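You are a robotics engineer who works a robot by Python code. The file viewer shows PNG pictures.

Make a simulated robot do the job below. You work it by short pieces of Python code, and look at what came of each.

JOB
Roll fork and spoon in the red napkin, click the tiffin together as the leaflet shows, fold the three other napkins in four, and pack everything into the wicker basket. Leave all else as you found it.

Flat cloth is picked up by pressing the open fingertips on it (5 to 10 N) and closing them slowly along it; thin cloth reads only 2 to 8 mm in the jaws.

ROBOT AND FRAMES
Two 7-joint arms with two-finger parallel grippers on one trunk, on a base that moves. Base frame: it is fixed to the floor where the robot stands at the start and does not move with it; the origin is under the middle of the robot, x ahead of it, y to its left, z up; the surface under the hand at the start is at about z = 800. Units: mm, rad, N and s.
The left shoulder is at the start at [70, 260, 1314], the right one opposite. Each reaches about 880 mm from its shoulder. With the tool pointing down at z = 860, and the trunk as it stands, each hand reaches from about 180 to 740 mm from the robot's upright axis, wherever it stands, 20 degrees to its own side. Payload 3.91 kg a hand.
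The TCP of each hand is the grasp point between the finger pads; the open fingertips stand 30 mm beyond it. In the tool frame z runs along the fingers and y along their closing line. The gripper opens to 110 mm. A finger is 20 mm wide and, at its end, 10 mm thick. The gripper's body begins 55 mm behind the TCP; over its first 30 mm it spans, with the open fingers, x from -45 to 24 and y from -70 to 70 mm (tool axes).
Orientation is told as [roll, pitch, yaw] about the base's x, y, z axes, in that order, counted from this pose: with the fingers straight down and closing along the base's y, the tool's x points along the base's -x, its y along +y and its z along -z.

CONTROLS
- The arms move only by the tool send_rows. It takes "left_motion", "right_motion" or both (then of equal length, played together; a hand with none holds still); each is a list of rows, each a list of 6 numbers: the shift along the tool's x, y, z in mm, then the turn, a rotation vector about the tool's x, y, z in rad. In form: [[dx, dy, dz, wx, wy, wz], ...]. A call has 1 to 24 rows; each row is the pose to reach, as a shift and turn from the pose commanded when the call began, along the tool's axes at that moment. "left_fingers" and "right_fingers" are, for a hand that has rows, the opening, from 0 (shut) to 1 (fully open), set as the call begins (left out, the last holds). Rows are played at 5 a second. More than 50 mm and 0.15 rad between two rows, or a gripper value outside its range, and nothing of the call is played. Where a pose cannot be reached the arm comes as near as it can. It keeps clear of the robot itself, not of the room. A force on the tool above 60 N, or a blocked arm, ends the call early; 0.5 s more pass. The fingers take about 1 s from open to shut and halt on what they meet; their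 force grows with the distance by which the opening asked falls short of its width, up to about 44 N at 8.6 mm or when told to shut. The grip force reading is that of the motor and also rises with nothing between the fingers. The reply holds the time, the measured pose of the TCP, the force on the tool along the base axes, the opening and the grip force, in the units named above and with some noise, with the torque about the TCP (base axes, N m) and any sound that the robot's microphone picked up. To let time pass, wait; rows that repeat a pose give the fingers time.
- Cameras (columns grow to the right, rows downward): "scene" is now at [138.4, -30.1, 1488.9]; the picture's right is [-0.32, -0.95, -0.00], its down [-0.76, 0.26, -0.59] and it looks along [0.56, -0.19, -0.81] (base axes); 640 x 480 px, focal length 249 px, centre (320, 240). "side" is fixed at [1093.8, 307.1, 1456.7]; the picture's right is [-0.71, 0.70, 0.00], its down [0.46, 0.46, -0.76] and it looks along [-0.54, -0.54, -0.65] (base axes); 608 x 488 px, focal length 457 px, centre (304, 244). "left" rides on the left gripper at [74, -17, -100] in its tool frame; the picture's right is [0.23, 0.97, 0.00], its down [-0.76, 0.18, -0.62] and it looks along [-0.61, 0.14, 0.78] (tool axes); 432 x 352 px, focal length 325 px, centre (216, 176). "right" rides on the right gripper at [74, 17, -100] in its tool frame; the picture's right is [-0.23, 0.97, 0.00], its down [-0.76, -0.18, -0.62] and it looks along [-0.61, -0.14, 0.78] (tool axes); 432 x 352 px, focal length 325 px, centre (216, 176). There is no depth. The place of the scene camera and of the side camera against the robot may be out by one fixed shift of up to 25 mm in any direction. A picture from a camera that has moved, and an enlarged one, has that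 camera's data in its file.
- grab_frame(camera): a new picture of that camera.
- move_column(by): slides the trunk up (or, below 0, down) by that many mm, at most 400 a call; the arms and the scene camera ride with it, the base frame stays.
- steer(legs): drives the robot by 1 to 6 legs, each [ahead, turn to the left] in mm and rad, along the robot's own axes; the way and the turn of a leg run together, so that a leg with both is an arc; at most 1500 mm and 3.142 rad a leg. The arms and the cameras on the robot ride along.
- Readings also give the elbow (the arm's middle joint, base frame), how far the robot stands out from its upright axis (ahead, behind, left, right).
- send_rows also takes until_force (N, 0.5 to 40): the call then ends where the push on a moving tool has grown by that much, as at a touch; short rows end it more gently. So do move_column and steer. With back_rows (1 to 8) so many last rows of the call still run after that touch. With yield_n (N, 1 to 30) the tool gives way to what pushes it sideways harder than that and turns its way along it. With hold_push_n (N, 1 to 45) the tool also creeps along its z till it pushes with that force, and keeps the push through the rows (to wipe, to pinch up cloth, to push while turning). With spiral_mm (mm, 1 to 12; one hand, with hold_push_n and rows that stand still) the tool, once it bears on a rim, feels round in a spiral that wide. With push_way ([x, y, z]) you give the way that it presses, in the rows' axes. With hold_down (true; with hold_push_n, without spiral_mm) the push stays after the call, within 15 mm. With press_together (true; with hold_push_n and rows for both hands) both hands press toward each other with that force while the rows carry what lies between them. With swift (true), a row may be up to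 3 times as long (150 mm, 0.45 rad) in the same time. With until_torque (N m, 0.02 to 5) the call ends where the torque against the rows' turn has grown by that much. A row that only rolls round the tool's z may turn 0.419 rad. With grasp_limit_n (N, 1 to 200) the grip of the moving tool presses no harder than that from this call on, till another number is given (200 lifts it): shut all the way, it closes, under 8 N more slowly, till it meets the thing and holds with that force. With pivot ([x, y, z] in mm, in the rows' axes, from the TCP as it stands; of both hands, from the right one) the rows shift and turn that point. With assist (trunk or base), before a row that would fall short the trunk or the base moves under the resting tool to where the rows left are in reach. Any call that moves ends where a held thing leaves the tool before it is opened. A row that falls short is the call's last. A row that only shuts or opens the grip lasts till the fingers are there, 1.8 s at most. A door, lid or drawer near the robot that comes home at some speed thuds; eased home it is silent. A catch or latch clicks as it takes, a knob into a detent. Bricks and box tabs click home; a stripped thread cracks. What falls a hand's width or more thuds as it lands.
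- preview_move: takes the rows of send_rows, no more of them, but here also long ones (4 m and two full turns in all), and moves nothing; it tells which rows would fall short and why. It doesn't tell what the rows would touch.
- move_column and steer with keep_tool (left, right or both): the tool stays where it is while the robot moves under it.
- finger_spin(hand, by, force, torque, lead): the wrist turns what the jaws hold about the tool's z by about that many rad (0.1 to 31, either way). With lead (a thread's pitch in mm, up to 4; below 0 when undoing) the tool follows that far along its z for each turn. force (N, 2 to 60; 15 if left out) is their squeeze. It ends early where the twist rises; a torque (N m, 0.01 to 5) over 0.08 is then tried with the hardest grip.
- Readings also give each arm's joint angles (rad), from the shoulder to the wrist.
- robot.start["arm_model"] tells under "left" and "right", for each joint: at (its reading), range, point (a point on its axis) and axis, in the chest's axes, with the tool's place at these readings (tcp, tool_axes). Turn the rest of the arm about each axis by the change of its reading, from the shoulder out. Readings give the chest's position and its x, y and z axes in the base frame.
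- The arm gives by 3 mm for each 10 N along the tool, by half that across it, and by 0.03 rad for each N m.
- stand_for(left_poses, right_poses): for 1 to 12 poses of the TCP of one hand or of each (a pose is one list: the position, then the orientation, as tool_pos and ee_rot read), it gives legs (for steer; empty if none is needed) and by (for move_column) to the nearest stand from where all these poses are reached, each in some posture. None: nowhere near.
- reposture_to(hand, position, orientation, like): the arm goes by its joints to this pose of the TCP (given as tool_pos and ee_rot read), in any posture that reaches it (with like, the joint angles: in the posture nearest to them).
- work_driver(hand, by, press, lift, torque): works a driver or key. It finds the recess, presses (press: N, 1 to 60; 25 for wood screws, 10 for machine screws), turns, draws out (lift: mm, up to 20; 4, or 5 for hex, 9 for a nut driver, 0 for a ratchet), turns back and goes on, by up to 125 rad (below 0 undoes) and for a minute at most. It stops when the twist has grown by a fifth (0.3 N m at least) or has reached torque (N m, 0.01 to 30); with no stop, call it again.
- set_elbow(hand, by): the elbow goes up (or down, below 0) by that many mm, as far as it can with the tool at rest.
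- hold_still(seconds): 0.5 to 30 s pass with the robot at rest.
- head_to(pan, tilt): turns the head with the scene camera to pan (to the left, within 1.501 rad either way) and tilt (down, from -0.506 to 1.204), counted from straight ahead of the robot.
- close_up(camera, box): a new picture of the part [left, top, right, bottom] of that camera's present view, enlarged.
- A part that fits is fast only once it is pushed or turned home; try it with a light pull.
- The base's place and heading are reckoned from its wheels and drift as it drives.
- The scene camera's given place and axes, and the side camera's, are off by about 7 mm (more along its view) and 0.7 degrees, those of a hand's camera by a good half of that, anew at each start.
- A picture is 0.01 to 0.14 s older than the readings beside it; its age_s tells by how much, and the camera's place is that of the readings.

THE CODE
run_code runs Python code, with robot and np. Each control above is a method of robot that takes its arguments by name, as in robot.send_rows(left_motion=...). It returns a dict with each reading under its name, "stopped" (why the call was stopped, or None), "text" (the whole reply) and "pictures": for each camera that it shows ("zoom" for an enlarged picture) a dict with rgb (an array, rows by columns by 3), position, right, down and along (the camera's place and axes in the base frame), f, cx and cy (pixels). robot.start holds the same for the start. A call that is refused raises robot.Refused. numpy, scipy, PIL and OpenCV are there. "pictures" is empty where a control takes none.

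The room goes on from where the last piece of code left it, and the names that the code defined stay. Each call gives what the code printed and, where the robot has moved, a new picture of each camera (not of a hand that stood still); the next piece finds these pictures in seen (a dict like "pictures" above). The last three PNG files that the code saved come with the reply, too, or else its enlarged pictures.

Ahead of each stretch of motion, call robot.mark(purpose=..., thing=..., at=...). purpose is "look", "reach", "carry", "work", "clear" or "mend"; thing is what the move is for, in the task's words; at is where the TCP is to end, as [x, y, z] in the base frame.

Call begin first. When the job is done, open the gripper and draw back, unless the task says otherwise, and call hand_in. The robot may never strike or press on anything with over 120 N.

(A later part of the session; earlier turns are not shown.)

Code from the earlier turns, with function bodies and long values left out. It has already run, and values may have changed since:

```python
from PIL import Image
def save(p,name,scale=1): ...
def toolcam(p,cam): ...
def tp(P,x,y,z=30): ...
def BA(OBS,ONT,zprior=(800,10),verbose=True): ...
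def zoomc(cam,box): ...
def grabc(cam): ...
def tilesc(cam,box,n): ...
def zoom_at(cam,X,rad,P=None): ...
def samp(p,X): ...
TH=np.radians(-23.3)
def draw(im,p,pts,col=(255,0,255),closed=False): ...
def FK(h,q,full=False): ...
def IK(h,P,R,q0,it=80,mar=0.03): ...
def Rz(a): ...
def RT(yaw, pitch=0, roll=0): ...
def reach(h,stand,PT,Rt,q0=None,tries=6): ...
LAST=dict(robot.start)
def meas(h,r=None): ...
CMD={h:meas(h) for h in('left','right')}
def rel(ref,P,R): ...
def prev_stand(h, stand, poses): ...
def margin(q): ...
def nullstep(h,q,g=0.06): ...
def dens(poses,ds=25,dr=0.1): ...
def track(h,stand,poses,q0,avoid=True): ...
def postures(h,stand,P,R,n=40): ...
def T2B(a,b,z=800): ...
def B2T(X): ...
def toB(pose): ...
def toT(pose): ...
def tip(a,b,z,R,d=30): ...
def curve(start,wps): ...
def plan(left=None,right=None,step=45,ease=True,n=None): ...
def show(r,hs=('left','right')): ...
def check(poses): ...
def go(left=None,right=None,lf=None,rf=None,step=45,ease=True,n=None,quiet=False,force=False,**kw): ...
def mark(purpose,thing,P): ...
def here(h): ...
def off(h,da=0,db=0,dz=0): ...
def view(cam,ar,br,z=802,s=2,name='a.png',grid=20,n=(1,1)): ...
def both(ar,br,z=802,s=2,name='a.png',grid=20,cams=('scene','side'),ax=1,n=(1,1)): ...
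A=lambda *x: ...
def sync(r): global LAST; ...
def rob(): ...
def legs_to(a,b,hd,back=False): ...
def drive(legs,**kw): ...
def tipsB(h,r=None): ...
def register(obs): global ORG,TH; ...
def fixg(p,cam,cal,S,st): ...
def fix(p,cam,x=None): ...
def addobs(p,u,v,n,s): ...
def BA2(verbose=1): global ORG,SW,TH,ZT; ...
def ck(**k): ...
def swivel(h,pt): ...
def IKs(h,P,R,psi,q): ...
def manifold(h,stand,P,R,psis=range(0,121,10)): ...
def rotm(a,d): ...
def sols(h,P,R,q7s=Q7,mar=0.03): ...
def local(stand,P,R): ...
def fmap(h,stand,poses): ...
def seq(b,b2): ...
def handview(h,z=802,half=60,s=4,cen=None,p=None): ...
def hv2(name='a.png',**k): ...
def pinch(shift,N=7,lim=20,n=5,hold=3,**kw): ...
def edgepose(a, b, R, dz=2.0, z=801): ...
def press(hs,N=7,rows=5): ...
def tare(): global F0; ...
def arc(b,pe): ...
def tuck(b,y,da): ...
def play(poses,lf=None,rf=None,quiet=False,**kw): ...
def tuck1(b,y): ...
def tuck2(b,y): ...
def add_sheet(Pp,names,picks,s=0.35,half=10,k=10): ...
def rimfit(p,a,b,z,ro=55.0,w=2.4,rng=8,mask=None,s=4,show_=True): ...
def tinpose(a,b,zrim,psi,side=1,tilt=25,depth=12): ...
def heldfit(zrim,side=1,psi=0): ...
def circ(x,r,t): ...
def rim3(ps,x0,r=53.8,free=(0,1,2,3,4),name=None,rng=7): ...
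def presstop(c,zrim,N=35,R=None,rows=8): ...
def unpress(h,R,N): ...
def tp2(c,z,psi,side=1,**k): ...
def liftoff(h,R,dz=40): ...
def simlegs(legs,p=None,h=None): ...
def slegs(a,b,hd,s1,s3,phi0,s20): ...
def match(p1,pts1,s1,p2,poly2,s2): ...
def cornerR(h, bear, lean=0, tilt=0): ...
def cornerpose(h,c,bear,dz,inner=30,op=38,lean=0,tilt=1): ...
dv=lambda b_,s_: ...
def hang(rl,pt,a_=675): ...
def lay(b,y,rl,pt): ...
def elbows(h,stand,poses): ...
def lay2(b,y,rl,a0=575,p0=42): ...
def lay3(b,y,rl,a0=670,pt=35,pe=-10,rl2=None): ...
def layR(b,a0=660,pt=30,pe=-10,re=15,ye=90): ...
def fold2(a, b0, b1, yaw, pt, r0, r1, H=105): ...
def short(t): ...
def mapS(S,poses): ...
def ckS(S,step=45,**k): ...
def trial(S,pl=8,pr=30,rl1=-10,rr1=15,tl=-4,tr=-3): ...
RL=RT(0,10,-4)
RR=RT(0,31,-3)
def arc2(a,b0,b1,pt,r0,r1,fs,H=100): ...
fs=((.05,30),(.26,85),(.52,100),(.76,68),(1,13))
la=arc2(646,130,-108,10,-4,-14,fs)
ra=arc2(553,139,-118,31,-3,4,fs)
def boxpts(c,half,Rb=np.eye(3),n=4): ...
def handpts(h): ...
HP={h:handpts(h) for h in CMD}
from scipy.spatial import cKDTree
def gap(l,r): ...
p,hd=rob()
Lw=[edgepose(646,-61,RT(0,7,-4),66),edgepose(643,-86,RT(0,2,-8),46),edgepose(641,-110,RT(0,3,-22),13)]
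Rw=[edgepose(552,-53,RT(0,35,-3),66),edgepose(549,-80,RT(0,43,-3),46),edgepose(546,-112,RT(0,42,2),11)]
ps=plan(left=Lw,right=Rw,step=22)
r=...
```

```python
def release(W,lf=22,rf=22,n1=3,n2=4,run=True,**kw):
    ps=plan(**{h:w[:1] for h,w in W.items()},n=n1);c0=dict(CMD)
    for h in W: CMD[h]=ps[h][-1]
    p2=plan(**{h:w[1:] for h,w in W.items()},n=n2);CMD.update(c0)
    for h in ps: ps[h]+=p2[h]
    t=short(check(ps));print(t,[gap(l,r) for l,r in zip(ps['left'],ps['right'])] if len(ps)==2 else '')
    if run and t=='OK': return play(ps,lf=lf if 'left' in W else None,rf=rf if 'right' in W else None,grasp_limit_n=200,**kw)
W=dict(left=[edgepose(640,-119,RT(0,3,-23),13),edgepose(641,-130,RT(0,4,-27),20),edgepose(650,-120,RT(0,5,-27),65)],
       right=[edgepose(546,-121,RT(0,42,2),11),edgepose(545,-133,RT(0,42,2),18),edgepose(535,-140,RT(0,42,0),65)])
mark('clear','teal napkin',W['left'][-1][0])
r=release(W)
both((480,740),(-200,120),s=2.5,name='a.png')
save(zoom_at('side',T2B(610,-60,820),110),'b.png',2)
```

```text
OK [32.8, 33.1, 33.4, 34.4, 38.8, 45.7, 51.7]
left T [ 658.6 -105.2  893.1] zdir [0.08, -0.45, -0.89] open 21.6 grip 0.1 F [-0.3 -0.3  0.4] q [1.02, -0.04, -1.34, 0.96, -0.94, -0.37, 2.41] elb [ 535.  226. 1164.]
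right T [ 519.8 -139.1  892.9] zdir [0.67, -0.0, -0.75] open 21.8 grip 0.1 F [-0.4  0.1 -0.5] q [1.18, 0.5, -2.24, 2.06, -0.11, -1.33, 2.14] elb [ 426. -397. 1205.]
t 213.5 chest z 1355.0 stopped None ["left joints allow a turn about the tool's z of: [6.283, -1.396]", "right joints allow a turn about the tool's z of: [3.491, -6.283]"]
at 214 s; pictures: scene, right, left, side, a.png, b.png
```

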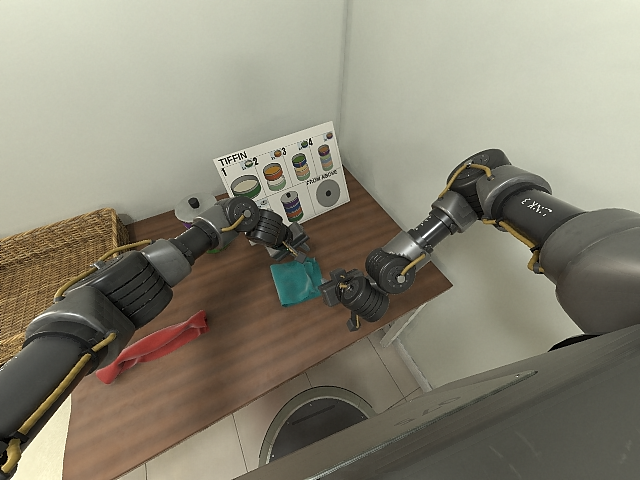

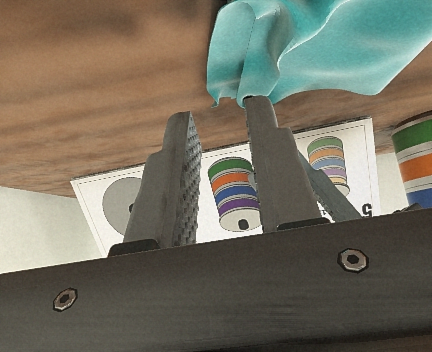

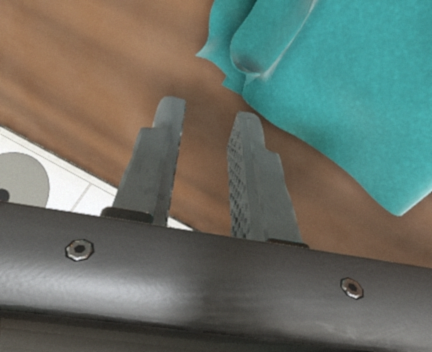

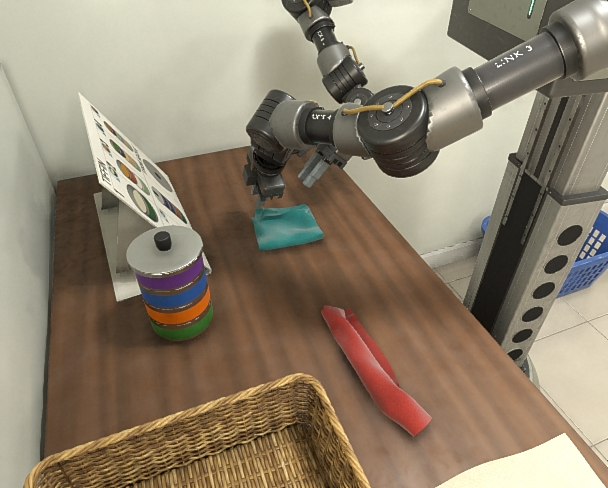

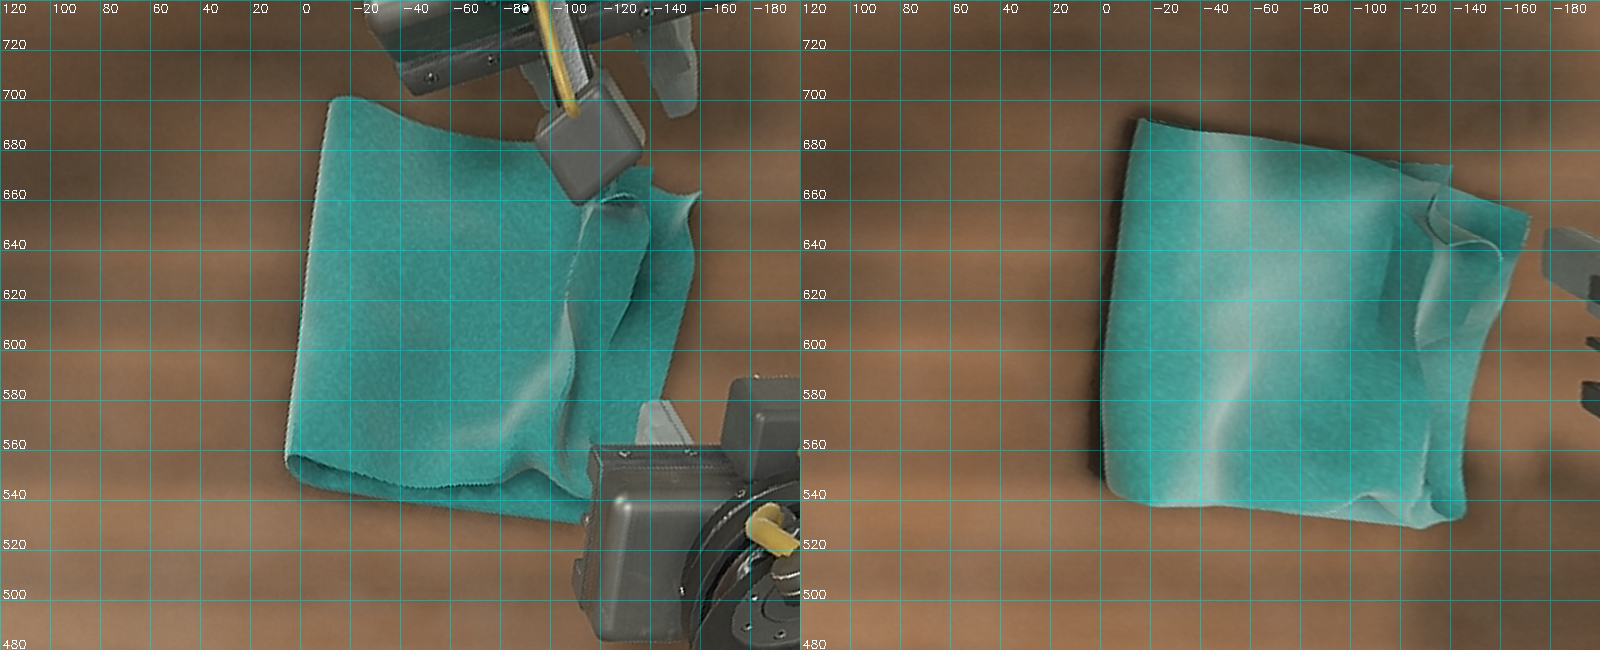

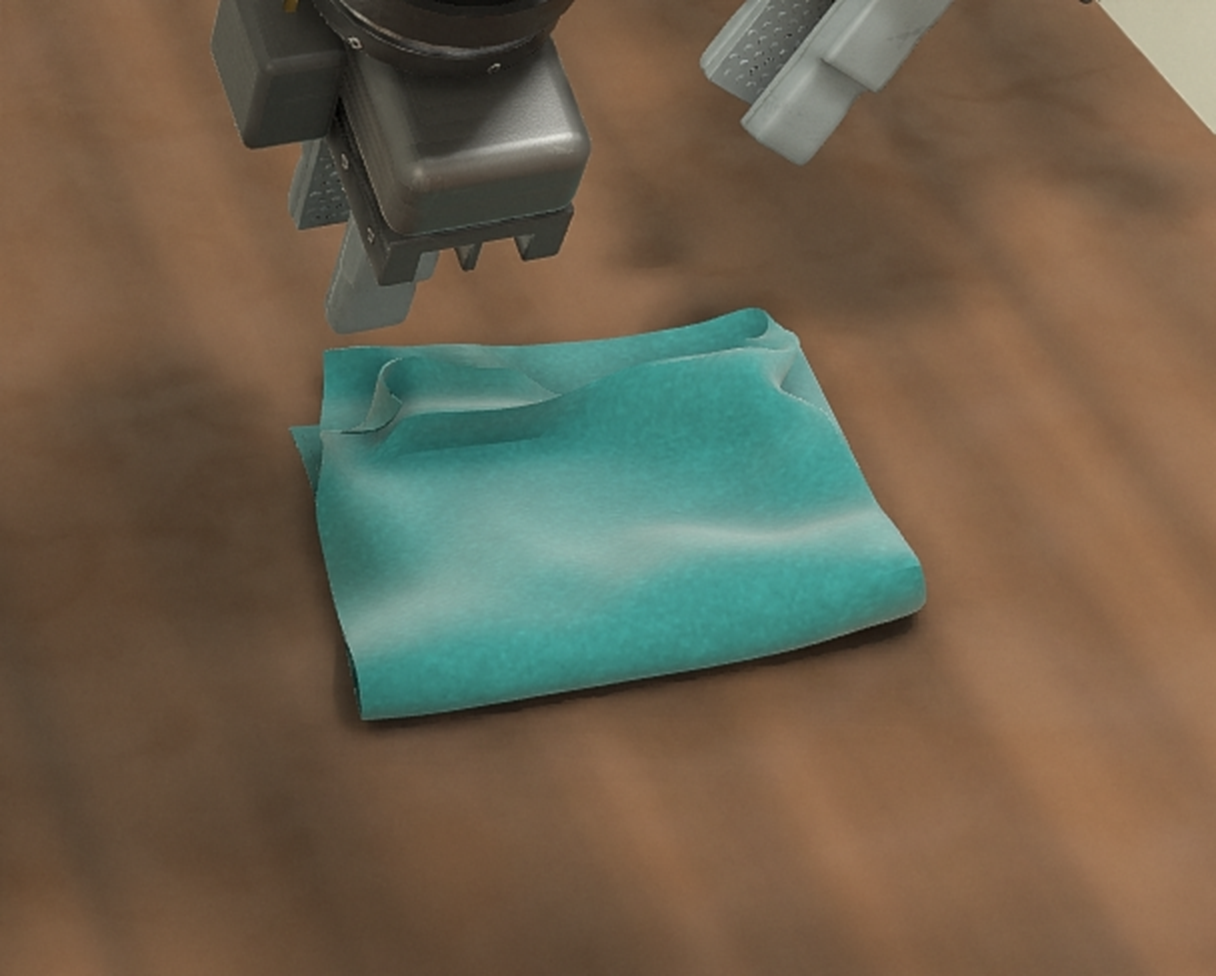

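```python
X=T2B(640,-130,815)
Za=zoom_at('side',X,45);Zb=zoom_at('scene',X,45);Zc=zoomc('left',[170,0,330,130]);Zd=zoomc('right',[180,0,340,130])
save(Za,'a.png',1.5);save(Zb,'b.png',1.5)
Image.fromarray(np.hstack([Zc['rgb'],Zd['rgb']])).resize((1728,704)).save('c.png')
```

```text
at 214 s; pictures: a.png, b.png, c.png
```

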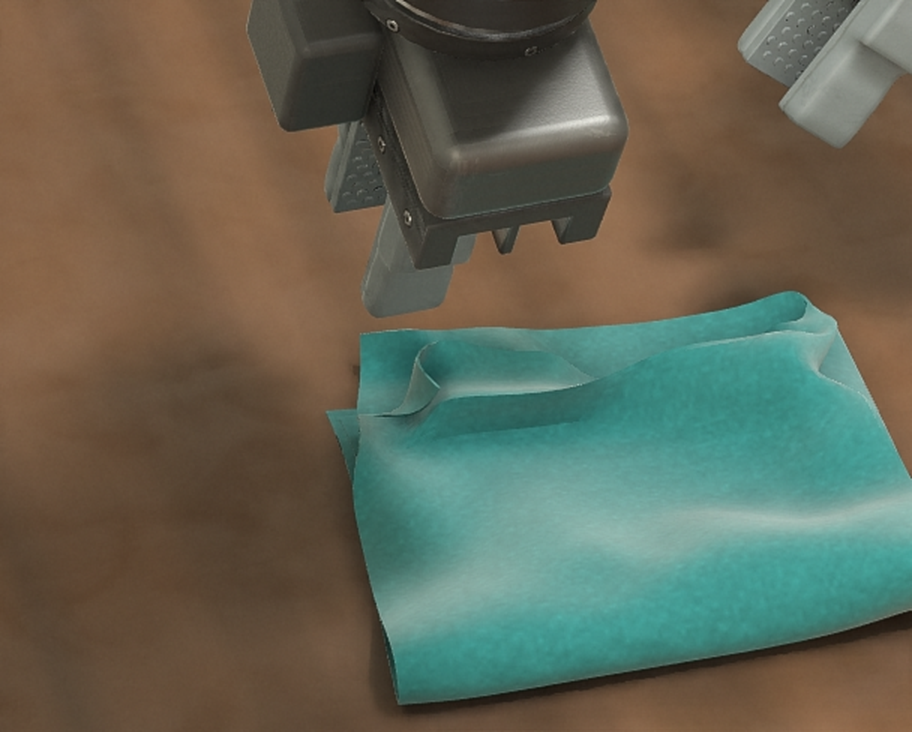

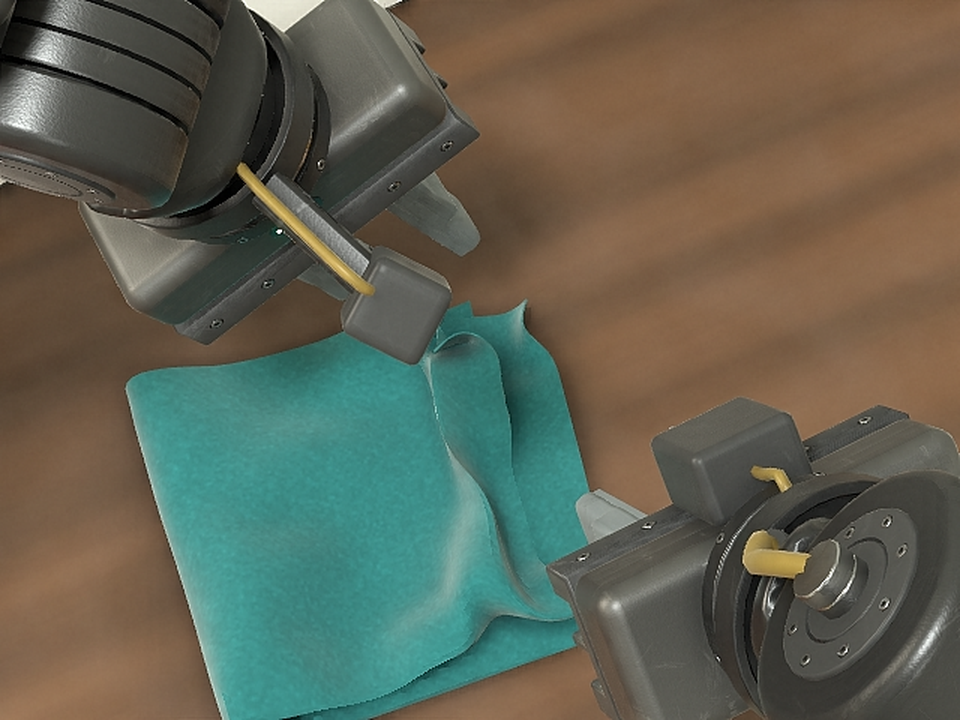

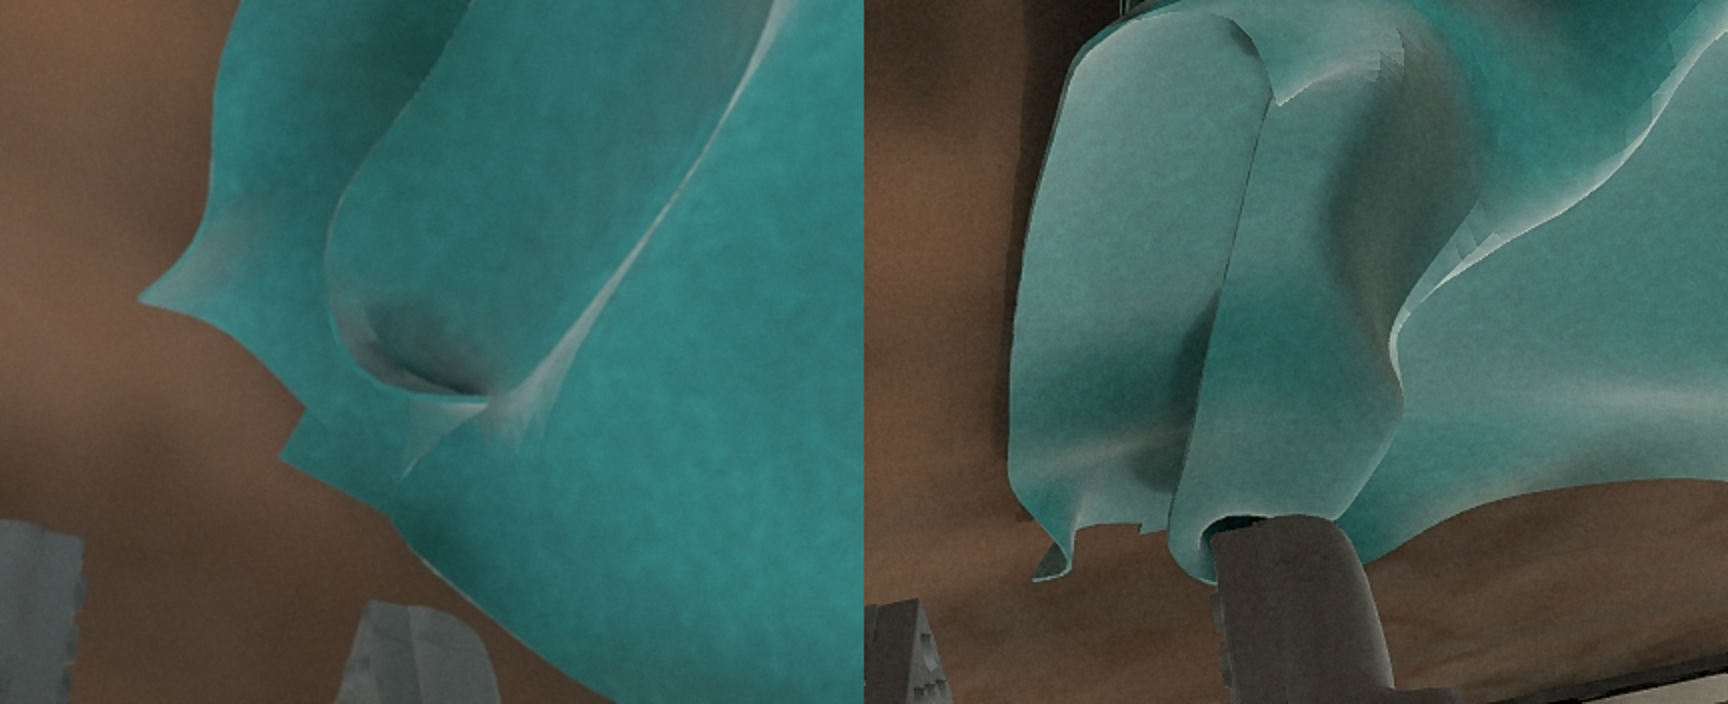

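```python
FS=((.05,32),(.26,100),(.52,120),(.78,75),(1,11))
def side_fold(a,b0,b1,p0,p1,r0,r1,yaw=0,y1=None):
    y1=yaw if y1 is None else y1
    pre=edgepose(a,b0,RT(yaw,p0,r0),60);g=edgepose(a,b0,RT(yaw,p0,r0),2)
    return [pre,g],[edgepose(a,b0+(b1-b0)*f,RT(yaw+(y1-yaw)*f,p0+(p1-p0)*f,r0+(r1-r0)*f),z) for f,z in FS]
def fm(h,S,poses): 
    return ''.join(str(min(9,len(sols(h,*local(S,*p)))//4+ (1 if len(sols(h,*local(S,*p))) else 0))) for p in poses)
for S in[(40,880,-19,1355),(90,880,-20,1355),(90,880,-26,1355),(130,880,-24,1355),(90,880,-24,1410)]:
    for p1,rl in((20,-15),(30,-5)):
        lg,la=side_fold(672,849,571,15,p1,-2,rl);rg,ra=side_fold(402,854,576,5,5,-2,20)
        print(S,p1,rl,fm('left',S,lg+la),fm('right',S,rg+ra),'grip',ckS(S,left=lg,right=rg),'| all',ckS(S,left=lg+la,right=rg+ra))
```

```text
(40, 880, -19, 1355) 20 -15 9999970 4750125 grip r:7, 8, 9 the arm would meet the robot 8.0 | all l:17, 18 the arm would meet the robot 24.0 & r:7, 8, 9, 10, the arm would meet the robot 9.0
(40, 880, -19, 1355) 30 -5 9999960 4750125 grip r:7, 8, 9 the arm would meet the robot 8.0 | all l:16, 17, 18 the arm would meet the robot 9.0 & r:7, 8, 9, 10, the arm would meet the robot 9.0
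(90, 880, -20, 1355) 20 -15 7997981 3641013 grip OK | all l:18 the arm would meet the robot 16.0 & r:12, 13, 14,  joint 6 at its end (1 is at  21.0
(90, 880, -20, 1355) 30 -5 7997870 3641013 grip OK | all l:17, 18 the arm would meet the robot 16.0 & r:12, 13, 14,  joint 6 at its end (1 is at  21.0
(90, 880, -26, 1355) 20 -15 6986797 3650124 grip r:7, 8, 9, 10 the arm would meet the robot 7.0 | all r:7, 8, 9, 10, the arm would meet the robot 5.0
(90, 880, -26, 1355) 30 -5 6986794 3650124 grip r:7, 8, 9, 10 the arm would meet the robot 7.0 | all l:13, 14 joint 5, 7 at its end (1 is  33.0 & r:7, 8, 9, 10, the arm would meet the robot 5.0
(130, 880, -24, 1355) 20 -15 5965697 2541013 grip OK | all l:12, 13, 14 joint 5, 7 at its end (1 is  36.0 & r:13, 14, 15,  joint 6 at its end (1 is at  38.0
(130, 880, -24, 1355) 30 -5 5975695 2541013 grip OK | all l:11, 12, 13,  joint 5, 7 at its end (1 is  7.0 & r:13, 14, 15,  joint 6 at its end (1 is at  38.0
(90, 880, -24, 1410) 20 -15 9999980 6984348 grip r:8, 9, 10 the arm would meet the robot 18.0 | all l:19 the arm is stretched 17.0 & r:8, 9, 10, 14 the arm would meet the robot 20.0
(90, 880, -24, 1410) 30 -5 9999970 6984348 grip r:8, 9, 10 the arm would meet the robot 18.0 | all l:18, 19 the arm would meet the robot 20.0 & r:8, 9, 10, 14 the arm would meet the robot 20.0
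at 214 s; pictures: scene, side
```

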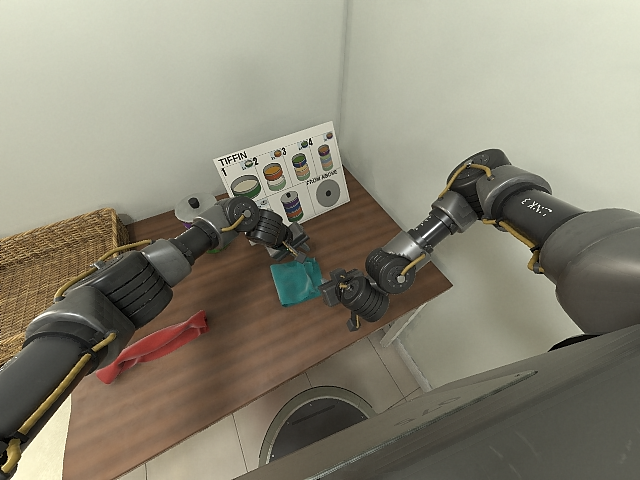

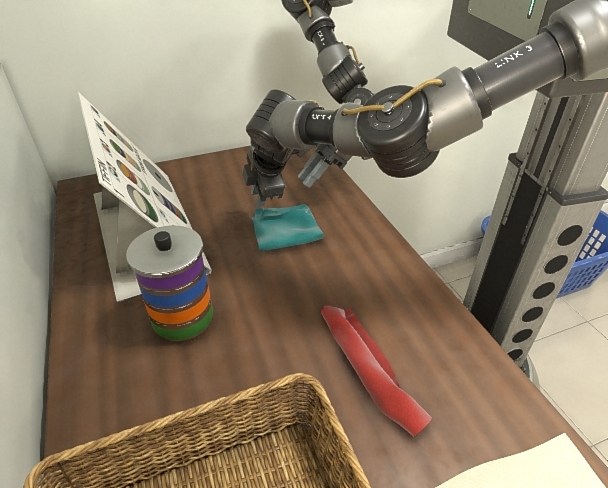

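```python
def side_fold(a,b0,bf,p0,p1,r0,r1,yaw=0,y1=None,L=135):
    # b0 grip, bf fold line; the end is L beyond the fold
    y1=yaw if y1 is None else y1;s=np.sign(bf-b0)
    pre=edgepose(a,b0,RT(yaw,p0,r0),60);g=edgepose(a,b0,RT(yaw,p0,r0),2)
    W=[(b0+.1*(bf-b0),45,.1),(b0+.55*(bf-b0),105,.25),(bf+s*12,128,.45),(bf+s*75,85,.75),(bf+s*L,11,1)]
    return [pre,g],[edgepose(a,b,RT(yaw+(y1-yaw)*f,p0+(p1-p0)*f,r0+(r1-r0)*f),z) for b,z,f in W]
for S in[(40,880,-13,1410),(70,880,-14,1410),(70,880,-14,1380),(40,880,-13,1370),(10,880,-12,1370)]:
    for p1,rl,pr in((20,-5,0),(25,8,12)):
        lg,la=side_fold(672,849,800,15,p1,-2,rl);rg,ra=side_fold(402,854,805,pr,pr,-2,20)
        print(S,p1,rl,pr,fm('left',S,lg+la),fm('right',S,rg+ra),'grip',ckS(S,left=lg,right=rg),'| all',ckS(S,left=lg+la,right=rg+ra))
```

```text
(40, 880, -13, 1410) 20 -5 0 9999970 6973246 grip r:7, 8, 9 the arm would meet the robot 10.0 | all l:15, 16 the arm would meet the robot 40.0 & r:7, 8, 9, 11, the arm would meet the robot 18.0
(40, 880, -13, 1410) 25 8 12 9999940 6985356 grip OK | all l:14, 15, 16 the arm is stretched 21.0 & r:14, 15, 16 the arm would meet the robot 21.0
(70, 880, -14, 1410) 20 -5 0 9999980 5963035 grip r:8, 9 the arm would meet the robot 9.0 | all l:15, 16 the arm would meet the robot 26.0 & r:8, 12, 13, 1 the arm would meet the robot 31.0
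(70, 880, -14, 1410) 25 8 12 9999970 5964354 grip OK | all l:15, 16 the arm would meet the robot 42.0 & r:15, 16 the arm would meet the robot 43.0
(70, 880, -14, 1380) 20 -5 0 9999980 3641024 grip r:9 the arm would meet the robot 11.0 | all l:15, 16 the arm would meet the robot 9.0 & r:11, 12, 13,  joint 6 at its end (1 is at  22.0
(70, 880, -14, 1380) 25 8 12 9999880 5754234 grip OK | all l:15, 16 the arm would meet the robot 26.0 & r:14, 15, 16 the arm would meet the robot 32.0
(40, 880, -13, 1370) 20 -5 0 9999980 3741014 grip r:8, 9 the arm would meet the robot 34.0 | all l:15, 16 the arm would meet the robot 19.0 & r:7, 8, 9, 11, the arm would meet the robot 10.0
(40, 880, -13, 1370) 25 8 12 9999950 5853234 grip OK | all l:15, 16 the arm would meet the robot 44.0 & r:13, 14, 15,  the arm would meet the robot 42.0
(10, 880, -12, 1370) 20 -5 0 9999940 4750025 grip r:7, 8, 9 the arm would meet the robot 5.0 | all l:14, 15, 16 the arm would meet the robot 4.0 & r:7, 8, 9, 10, the arm would meet the robot 22.0
(10, 880, -12, 1370) 25 8 12 9999930 5964245 grip OK | all l:13, 14, 15 the arm would meet the robot 29.0 & r:12, 13, 14,  the arm would meet the robot 42.0
at 214 s; pictures: scene, side
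```

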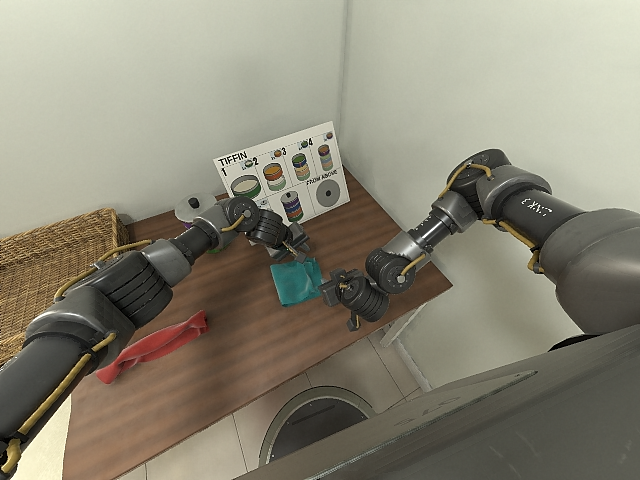

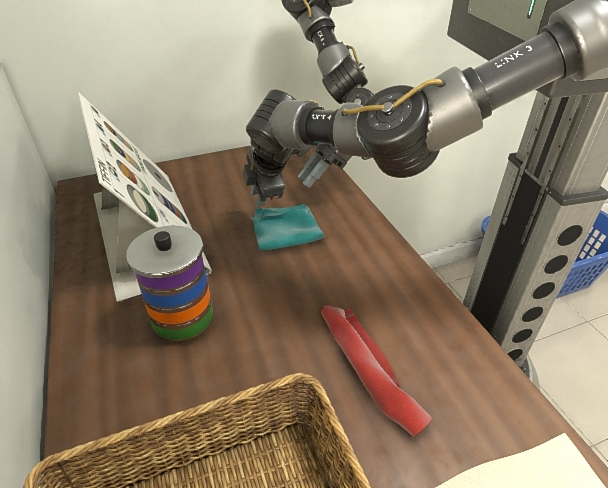

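```python
S=(70,880,-14,1380)
lg,la=side_fold(672,849,800,15,25,-2,8);rg,ra=side_fold(402,854,805,12,12,-2,20)
print(check(plan(left=mapS(S,lg+la),right=mapS(S,rg+ra))))
print(check(plan(right=mapS(S,rg+ra))))
print(check(plan(left=mapS(S,lg+la))))
for h,W in(('left',lg+la),('right',rg+ra)):
    for p in W:
        s=sols(h,*local(S,*p));print(h,local(S,*p)[0].round(),len(s),(s.min(0).round(2).tolist(),s.max(0).round(2).tolist()) if len(s) else '')
```

```text
left hand would fall short: row 15, 16 (row 15: the arm would meet the robot's body; short by 26.0 mm and 0.017 rad; the last pose is in reach with the trunk moved by -200.0 mm; with assist the robot looks for a place from which the rows are in reach)
right hand would fall short: row 14, 15, 16 (row 14: the arm would meet the robot's body; short by 32.0 mm and 0.035 rad; another posture of the arm reaches the last pose; with assist the robot looks for a place from which the rows are in reach)
right hand would fall short: row 14, 15, 16 (row 14: the arm would meet the robot's body; short by 32.0 mm and 0.035 rad; another posture of the arm reaches the last pose; with assist the robot looks for a place from which the rows are in reach)
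left hand would fall short: row 14, 15 (row 14: the arm would meet the robot's body; short by 25.0 mm and 0.017 rad; the last pose is in reach with the trunk moved by -200.0 mm; with assist the robot looks for a place from which the rows are in reach)
left [ 593.  117. -487.] 37 ([0.44, -0.36, -2.02, 1.09, -1.25, -1.52, -0.7], [1.32, 0.21, -0.15, 1.32, 1.21, -0.31, 2.9])
left [ 593.  117. -545.] 34 ([0.43, -0.34, -2.2, 0.95, -0.99, -1.33, -0.4], [1.26, 0.16, -0.07, 1.13, 0.85, -0.21, 2.9])
left [ 594.  112. -502.] 36 ([0.45, -0.36, -2.06, 1.06, -1.16, -1.47, -0.6], [1.3, 0.18, -0.15, 1.27, 1.11, -0.31, 2.9])
left [ 599.   89. -442.] 33 ([0.51, -0.27, -1.82, 1.09, -1.43, -1.63, -0.6], [1.32, 0.13, -0.35, 1.38, 1.41, -0.44, 2.9])
left [ 606.   55. -419.] 30 ([0.59, -0.26, -2.53, 1.04, -1.41, -1.67, -2.9], [1.64, 0.02, -0.42, 1.33, 1.38, 0.01, 2.9])
left [ 620.   -8. -463.] 28 ([0.67, -0.36, -2.14, 0.57, -1.13, -1.47, 0.2], [1.3, -0.17, -0.71, 0.96, 0.81, -0.19, 2.9])
left [ 634.  -68. -537.] 0 
right [ 332.   57. -488.] 17 ([0.06, -0.35, -2.22, 1.63, -1.35, -1.91, -2.9], [1.32, -0.0, -0.53, 1.76, 1.4, -0.49, 1.6])
right [ 332.   57. -546.] 27 ([0.21, -0.17, -1.8, 1.41, -1.42, -1.59, -0.3], [0.88, -0.01, -0.92, 1.6, 1.39, -0.87, 2.9])
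right [ 333.   51. -503.] 18 ([0.09, -0.37, -2.34, 1.62, -1.26, -1.79, -2.9], [1.35, 0.01, -0.6, 1.75, 1.35, -0.48, 1.6])
right [ 339.   28. -443.] 12 ([-0.07, -0.36, -2.32, 1.89, -1.17, -1.97, -2.9], [1.55, 0.07, -0.36, 1.96, 1.3, -0.48, 1.1])
right [ 348.   -7. -420.] 6 ([-0.08, -0.23, -2.27, 2.06, -0.85, -1.94, -2.9], [1.56, 0.16, -0.44, 2.08, 1.02, -0.55, 0.6])
right [ 364.  -72. -464.] 10 ([-0.18, -0.36, -2.32, 2.0, -1.17, -1.86, -0.5], [1.42, 0.43, -0.04, 2.06, 1.39, -0.63, 2.9])
right [ 379. -133. -538.] 13 ([-0.09, -0.36, -2.32, 1.74, -1.41, -1.7, -1.4], [1.22, 0.64, 0.05, 1.85, 1.34, -0.48, 2.4])
at 214 s; pictures: scene, side
```

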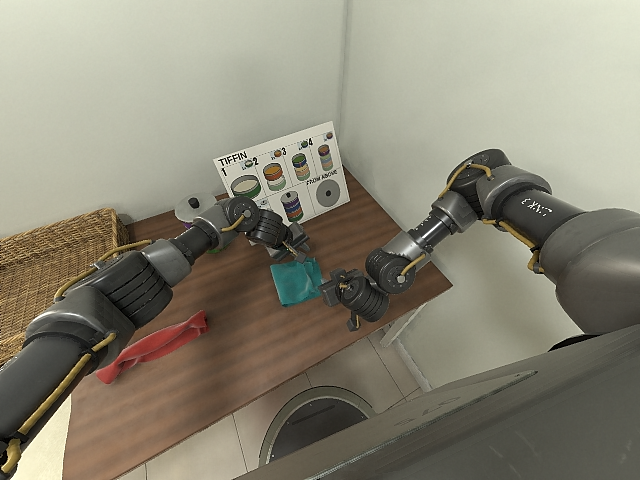

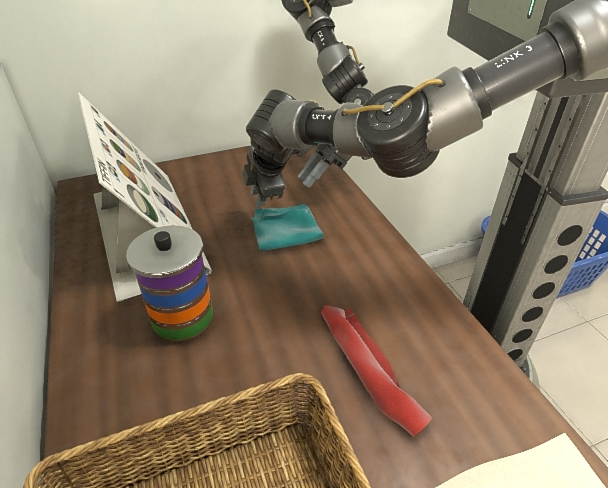

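```python
def fold1(h,c,af,be,lean=0,pt=22,pe=-8,rl=15):
    s=-1 if h=='left' else 1;y=90*s
    g=[cornerpose(h,c,45*s,60,lean=lean),cornerpose(h,c,45*s,2,lean=lean)]
    a0=c[0]+21;b=c[1]+21*s
    arc=[tip(a0+4,b,840,Rz(np.radians(36*s))@RT(y,5,0)),tip(a0+.5*(af-a0),b,905,Rz(np.radians(15*s))@RT(y,pt*.8,rl*s*.3)),tip(af+12,be,932,RT(y,pt,rl*s*.6)),tip(af+72,be,886,RT(y,pt*.35,rl*s)),tip(af+130,be,811,RT(y,pe,rl*s))]
    return g,arc
def fold2b(S,af,b0,bf,pl=2,pr=40,rl=0,rr=10):
    lg,la=side_fold(af+122,b0,bf,pl,pl,-4,rl,L=118);rg,ra=side_fold(af+14,b0,bf,pr,pr,-3,rr,L=118)
    ps=plan(left=mapS(S,lg+la),right=mapS(S,rg+ra))
    return fm('left',S,lg+la)+' '+fm('right',S,rg+ra)+' gap '+str(min(gap(l,r) for l,r in zip(lg+la,rg+ra)))+' grip '+ckS(S,left=lg,right=rg)+' | '+short(check(ps))
for S in[(40,880,-16,1410),(10,880,-15,1410),(10,880,-15,1380),(-20,880,-14,1380),(-20,880,-14,1355)]:
    lg,la=fold1('left',(394,858),470,836);rg,ra=fold1('right',(394,556),470,574)
    print(S,'F1',fm('left',S,lg+la),fm('right',S,rg+ra),'grip',ckS(S,left=lg,right=rg),'| all',ckS(S,left=lg+la,right=rg+ra))
    print('    F2',fold2b(S,470,850,795))
```

```text
(40, 880, -16, 1410) F1 5875589 5865590 grip OK | all r:23, 24 joint 3 at its end (1 is at  6.0
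    F2 9997780 9999997 gap 38.4 grip OK | l:15, 16 the arm would meet the robot 19.0
(10, 880, -15, 1410) F1 5975599 5976790 grip OK | all r:23, 24 joint 3 at its end (1 is at  20.0
    F2 9999940 9899997 gap 38.4 grip OK | l:15, 16 the arm is stretched 40.0
(10, 880, -15, 1380) F1 4664489 4654590 grip OK | all r:23, 24 joint 3 at its end (1 is at  11.0
    F2 9998850 9999997 gap 38.4 grip OK | l:14, 15 the arm is stretched 22.0
(-20, 880, -14, 1380) F1 4765596 5765690 grip OK | all r:23, 24 joint 3 at its end (1 is at  25.0
    F2 9999930 9999998 gap 38.4 grip OK | l:13, 14, 15 the arm is stretched 7.0
(-20, 880, -14, 1355) F1 2654488 3654590 grip OK | all r:23, 24 joint 3 at its end (1 is at  19.0
    F2 9998930 9999998 gap 38.4 grip OK | l:14, 15 the arm would meet the robot 37.0
at 214 s; pictures: scene, side
```

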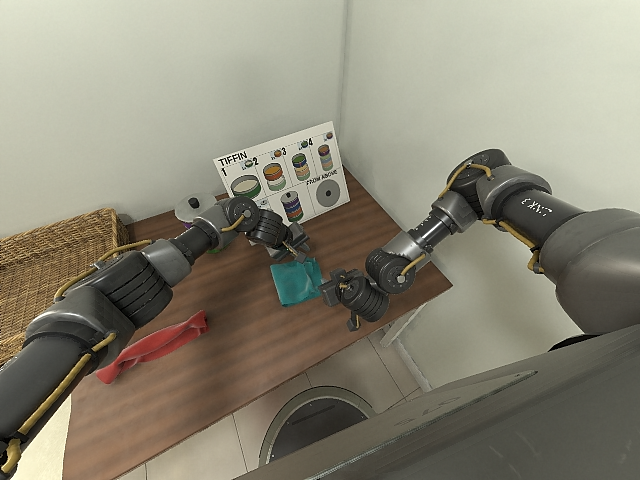

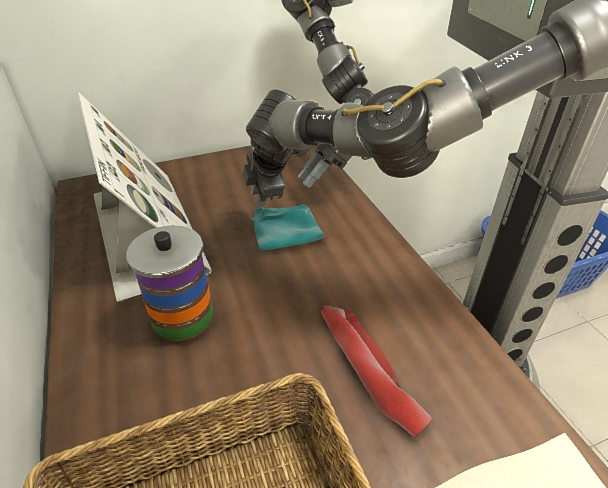

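```python
for S,af in[((70,880,-18,1410),460),((70,880,-18,1390),460),((50,880,-17,1400),445),((90,880,-19,1410),470),((60,880,-18,1410),440)]:
    lg,la=fold1('left',(394,858),af,836);rg,ra=fold1('right',(394,556),af,574)
    print(S,af,'F1',fm('left',S,lg+la),fm('right',S,rg+ra),'grip',ckS(S,left=lg,right=rg),'| all',ckS(S,left=lg+la,right=rg+ra))
    print('    F2',fold2b(S,af,850,795)); print('    F2 lean',fold2b(S,af,850,795,pl=4,rl=10,rr=15))
```

```text
(70, 880, -18, 1410) 460 F1 4764379 4764480 grip OK | all r:24 joint 3 at its end (1 is at  11.0
    F2 7986593 9999997 gap 38.4 grip OK | l:15, 16 the arm would meet the robot 13.0
    F2 lean 7986580 9999986 gap 33.0 grip OK | l:15, 16 joint 2, 7 at its end (1 is  43.0
(70, 880, -18, 1390) 460 F1 3653359 4653373 grip OK | all r:24 joint 3 at its end (1 is at  5.0
    F2 6974483 9999897 gap 38.4 grip OK | OK
    F2 lean 6974380 9999986 gap 33.0 grip OK | l:11, 15, 16 joint 5, 7 at its end (1 is  11.0
(50, 880, -17, 1400) 445 F1 4764369 4764482 grip OK | all r:24 joint 3 at its end (1 is at  8.0
    F2 7985592 9999997 gap 38.4 grip OK | l:15, 16 the arm would meet the robot 9.0
    F2 lean 7985580 9999986 gap 33.0 grip OK | l:14, 15, 16 the arm would meet the robot 9.0
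(90, 880, -19, 1410) 470 F1 4754379 4764482 grip OK | all r:24 joint 3 at its end (1 is at  9.0
    F2 7985593 9999997 gap 38.4 grip OK | l:16 the arm would meet the robot 20.0
    F2 lean 7985490 9999986 gap 33.0 grip OK | l:11, 15, 16 joint 5, 7 at its end (1 is  5.0
(60, 880, -18, 1410) 440 F1 5764379 5764483 grip OK | all r:24 joint 3 at its end (1 is at  6.0
    F2 7986593 9999997 gap 38.4 grip OK | l:15 the arm would meet the robot 5.0
    F2 lean 7985480 9999986 gap 33.0 grip OK | l:15, 16 the arm would meet the robot 43.0
at 214 s; pictures: scene, side
```

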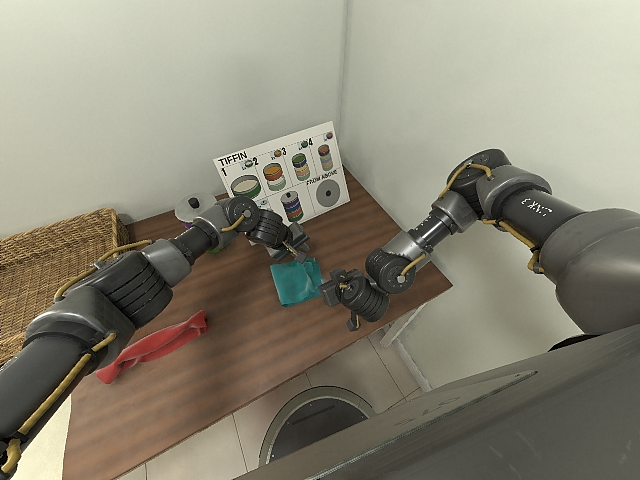

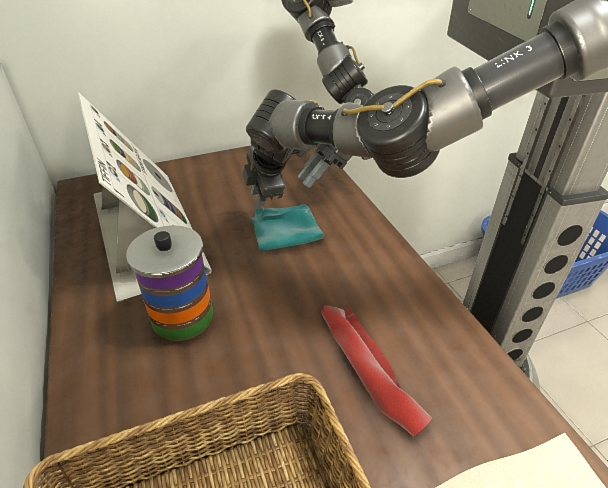

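```python
for S,af in[((70,880,-23,1385),455),((60,880,-22,1385),445),((60,880,-25,1375),445),((80,880,-25,1395),455)]:
    lg,la=fold1('left',(394,858),af,836);rg,ra=fold1('right',(394,556),af,574,pe=-3,rl=20)
    print(S,af,'F1',fm('left',S,lg+la),fm('right',S,rg+ra),'grip',ckS(S,left=lg,right=rg),'| all',ckS(S,left=lg+la,right=rg+ra))
    print('    F2',fold2b(S,af,850,785)); print('    F2 lean',fold2b(S,af,850,785,pl=5,rl=8,rr=15))
```

```text
(70, 880, -23, 1385) 455 F1 3542249 4654363 grip OK | all OK
    F2 5963277 9999997 gap 38.4 grip OK | l:12, 13 joint 5, 7 at its end (1 is  32.0
    F2 lean 5964374 9999986 gap 30.0 grip OK | l:11, 12, 13,  joint 5, 7 at its end (1 is  12.0
(60, 880, -22, 1385) 445 F1 3552249 4654364 grip OK | all OK
    F2 5964376 9999997 gap 38.4 grip OK | l:11, 12 joint 5, 7 at its end (1 is  19.0
    F2 lean 5964374 9999986 gap 30.0 grip OK | l:11, 12, 13,  joint 5, 7 at its end (1 is  42.0
(60, 880, -25, 1375) 445 F1 2542138 4653362 grip OK | all r:24 joint 3 at its end (1 is at  5.0
    F2 4752168 9999997 gap 38.4 grip OK | l:11, 12, 13,  joint 5, 7 at its end (1 is  8.0
    F2 lean 5753165 9999986 gap 30.0 grip OK | l:11, 12, 13,  joint 5, 7 at its end (1 is  23.0
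(80, 880, -25, 1395) 455 F1 3642249 4764472 grip OK | all r:24 joint 3 at its end (1 is at  6.0
    F2 5964377 9999997 gap 38.4 grip OK | l:12, 13 joint 5, 7 at its end (1 is  40.0
    F2 lean 5964375 9999986 gap 30.0 grip OK | l:11, 12, 13,  joint 5, 7 at its end (1 is  13.0
at 214 s; pictures: scene, side
```

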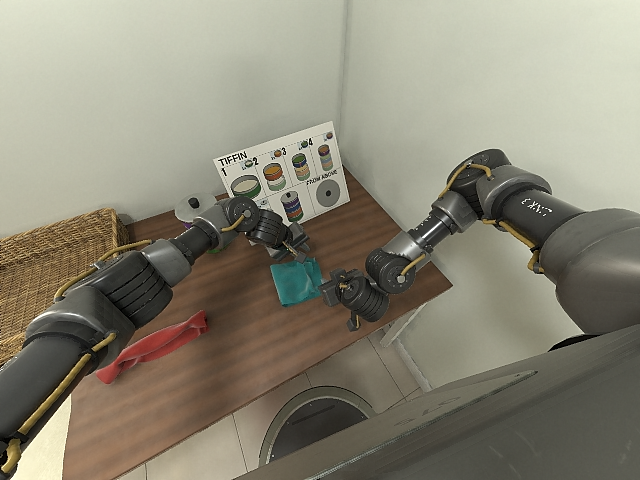

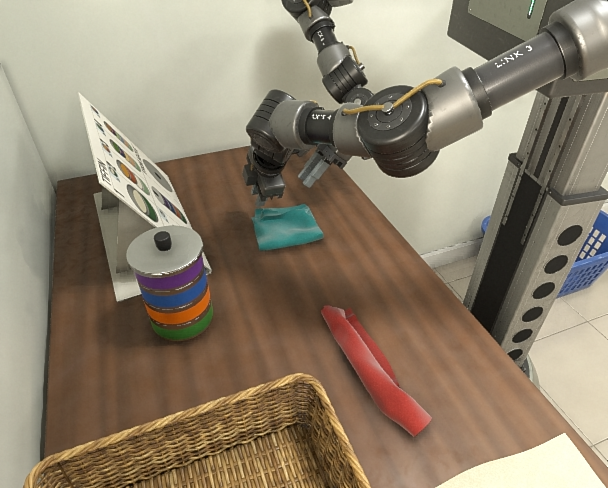

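```python
def fold2b(S,af,b0,bf,pl=8,pr=35,rl=0,rr=10):
    lg,la=side_fold(af+122,b0,bf,pl,pl,-4,rl,L=118,yaw=-180);rg,ra=side_fold(af+14,b0,bf,pr,pr,-3,rr,L=118)
    l0=[tip(af+150,835,862,RT(-90,4,-16))];r0=[tip(af+150,575,862,RT(90,8,16))]
    ps=plan(left=mapS(S,l0+lg+la),right=mapS(S,r0+rg+ra))
    return fm('left',S,lg+la)+' '+fm('right',S,rg+ra)+' gap '+str(min(gap(l,r) for l,r in zip(lg+la,rg+ra)))+' grip '+ckS(S,left=l0+lg,right=r0+rg)+' | '+short(check(ps))
for S,af in[((70,880,-23,1385),455),((60,880,-22,1385),450),((60,880,-22,1400),450)]:
    print(S,'F2',fold2b(S,af,850,785)); print('    F2 lean',fold2b(S,af,850,785,pl=10,rl=10,rr=15))
```

```text
(70, 880, -23, 1385) F2 5965478 9999797 gap 62.2 grip OK | OK
    F2 lean 5965474 9999997 gap 57.8 grip OK | OK
(60, 880, -22, 1385) F2 5965478 9999797 gap 62.2 grip OK | OK
    F2 lean 6975474 9999997 gap 57.8 grip OK | l:23, 24 joint 2 at its end (1 is at  9.0
(60, 880, -22, 1400) F2 6975598 9999997 gap 62.2 grip OK | OK
    F2 lean 6975583 9999997 gap 57.8 grip OK | l:23, 24 joint 2 at its end (1 is at  15.0
at 214 s; pictures: scene, side
```

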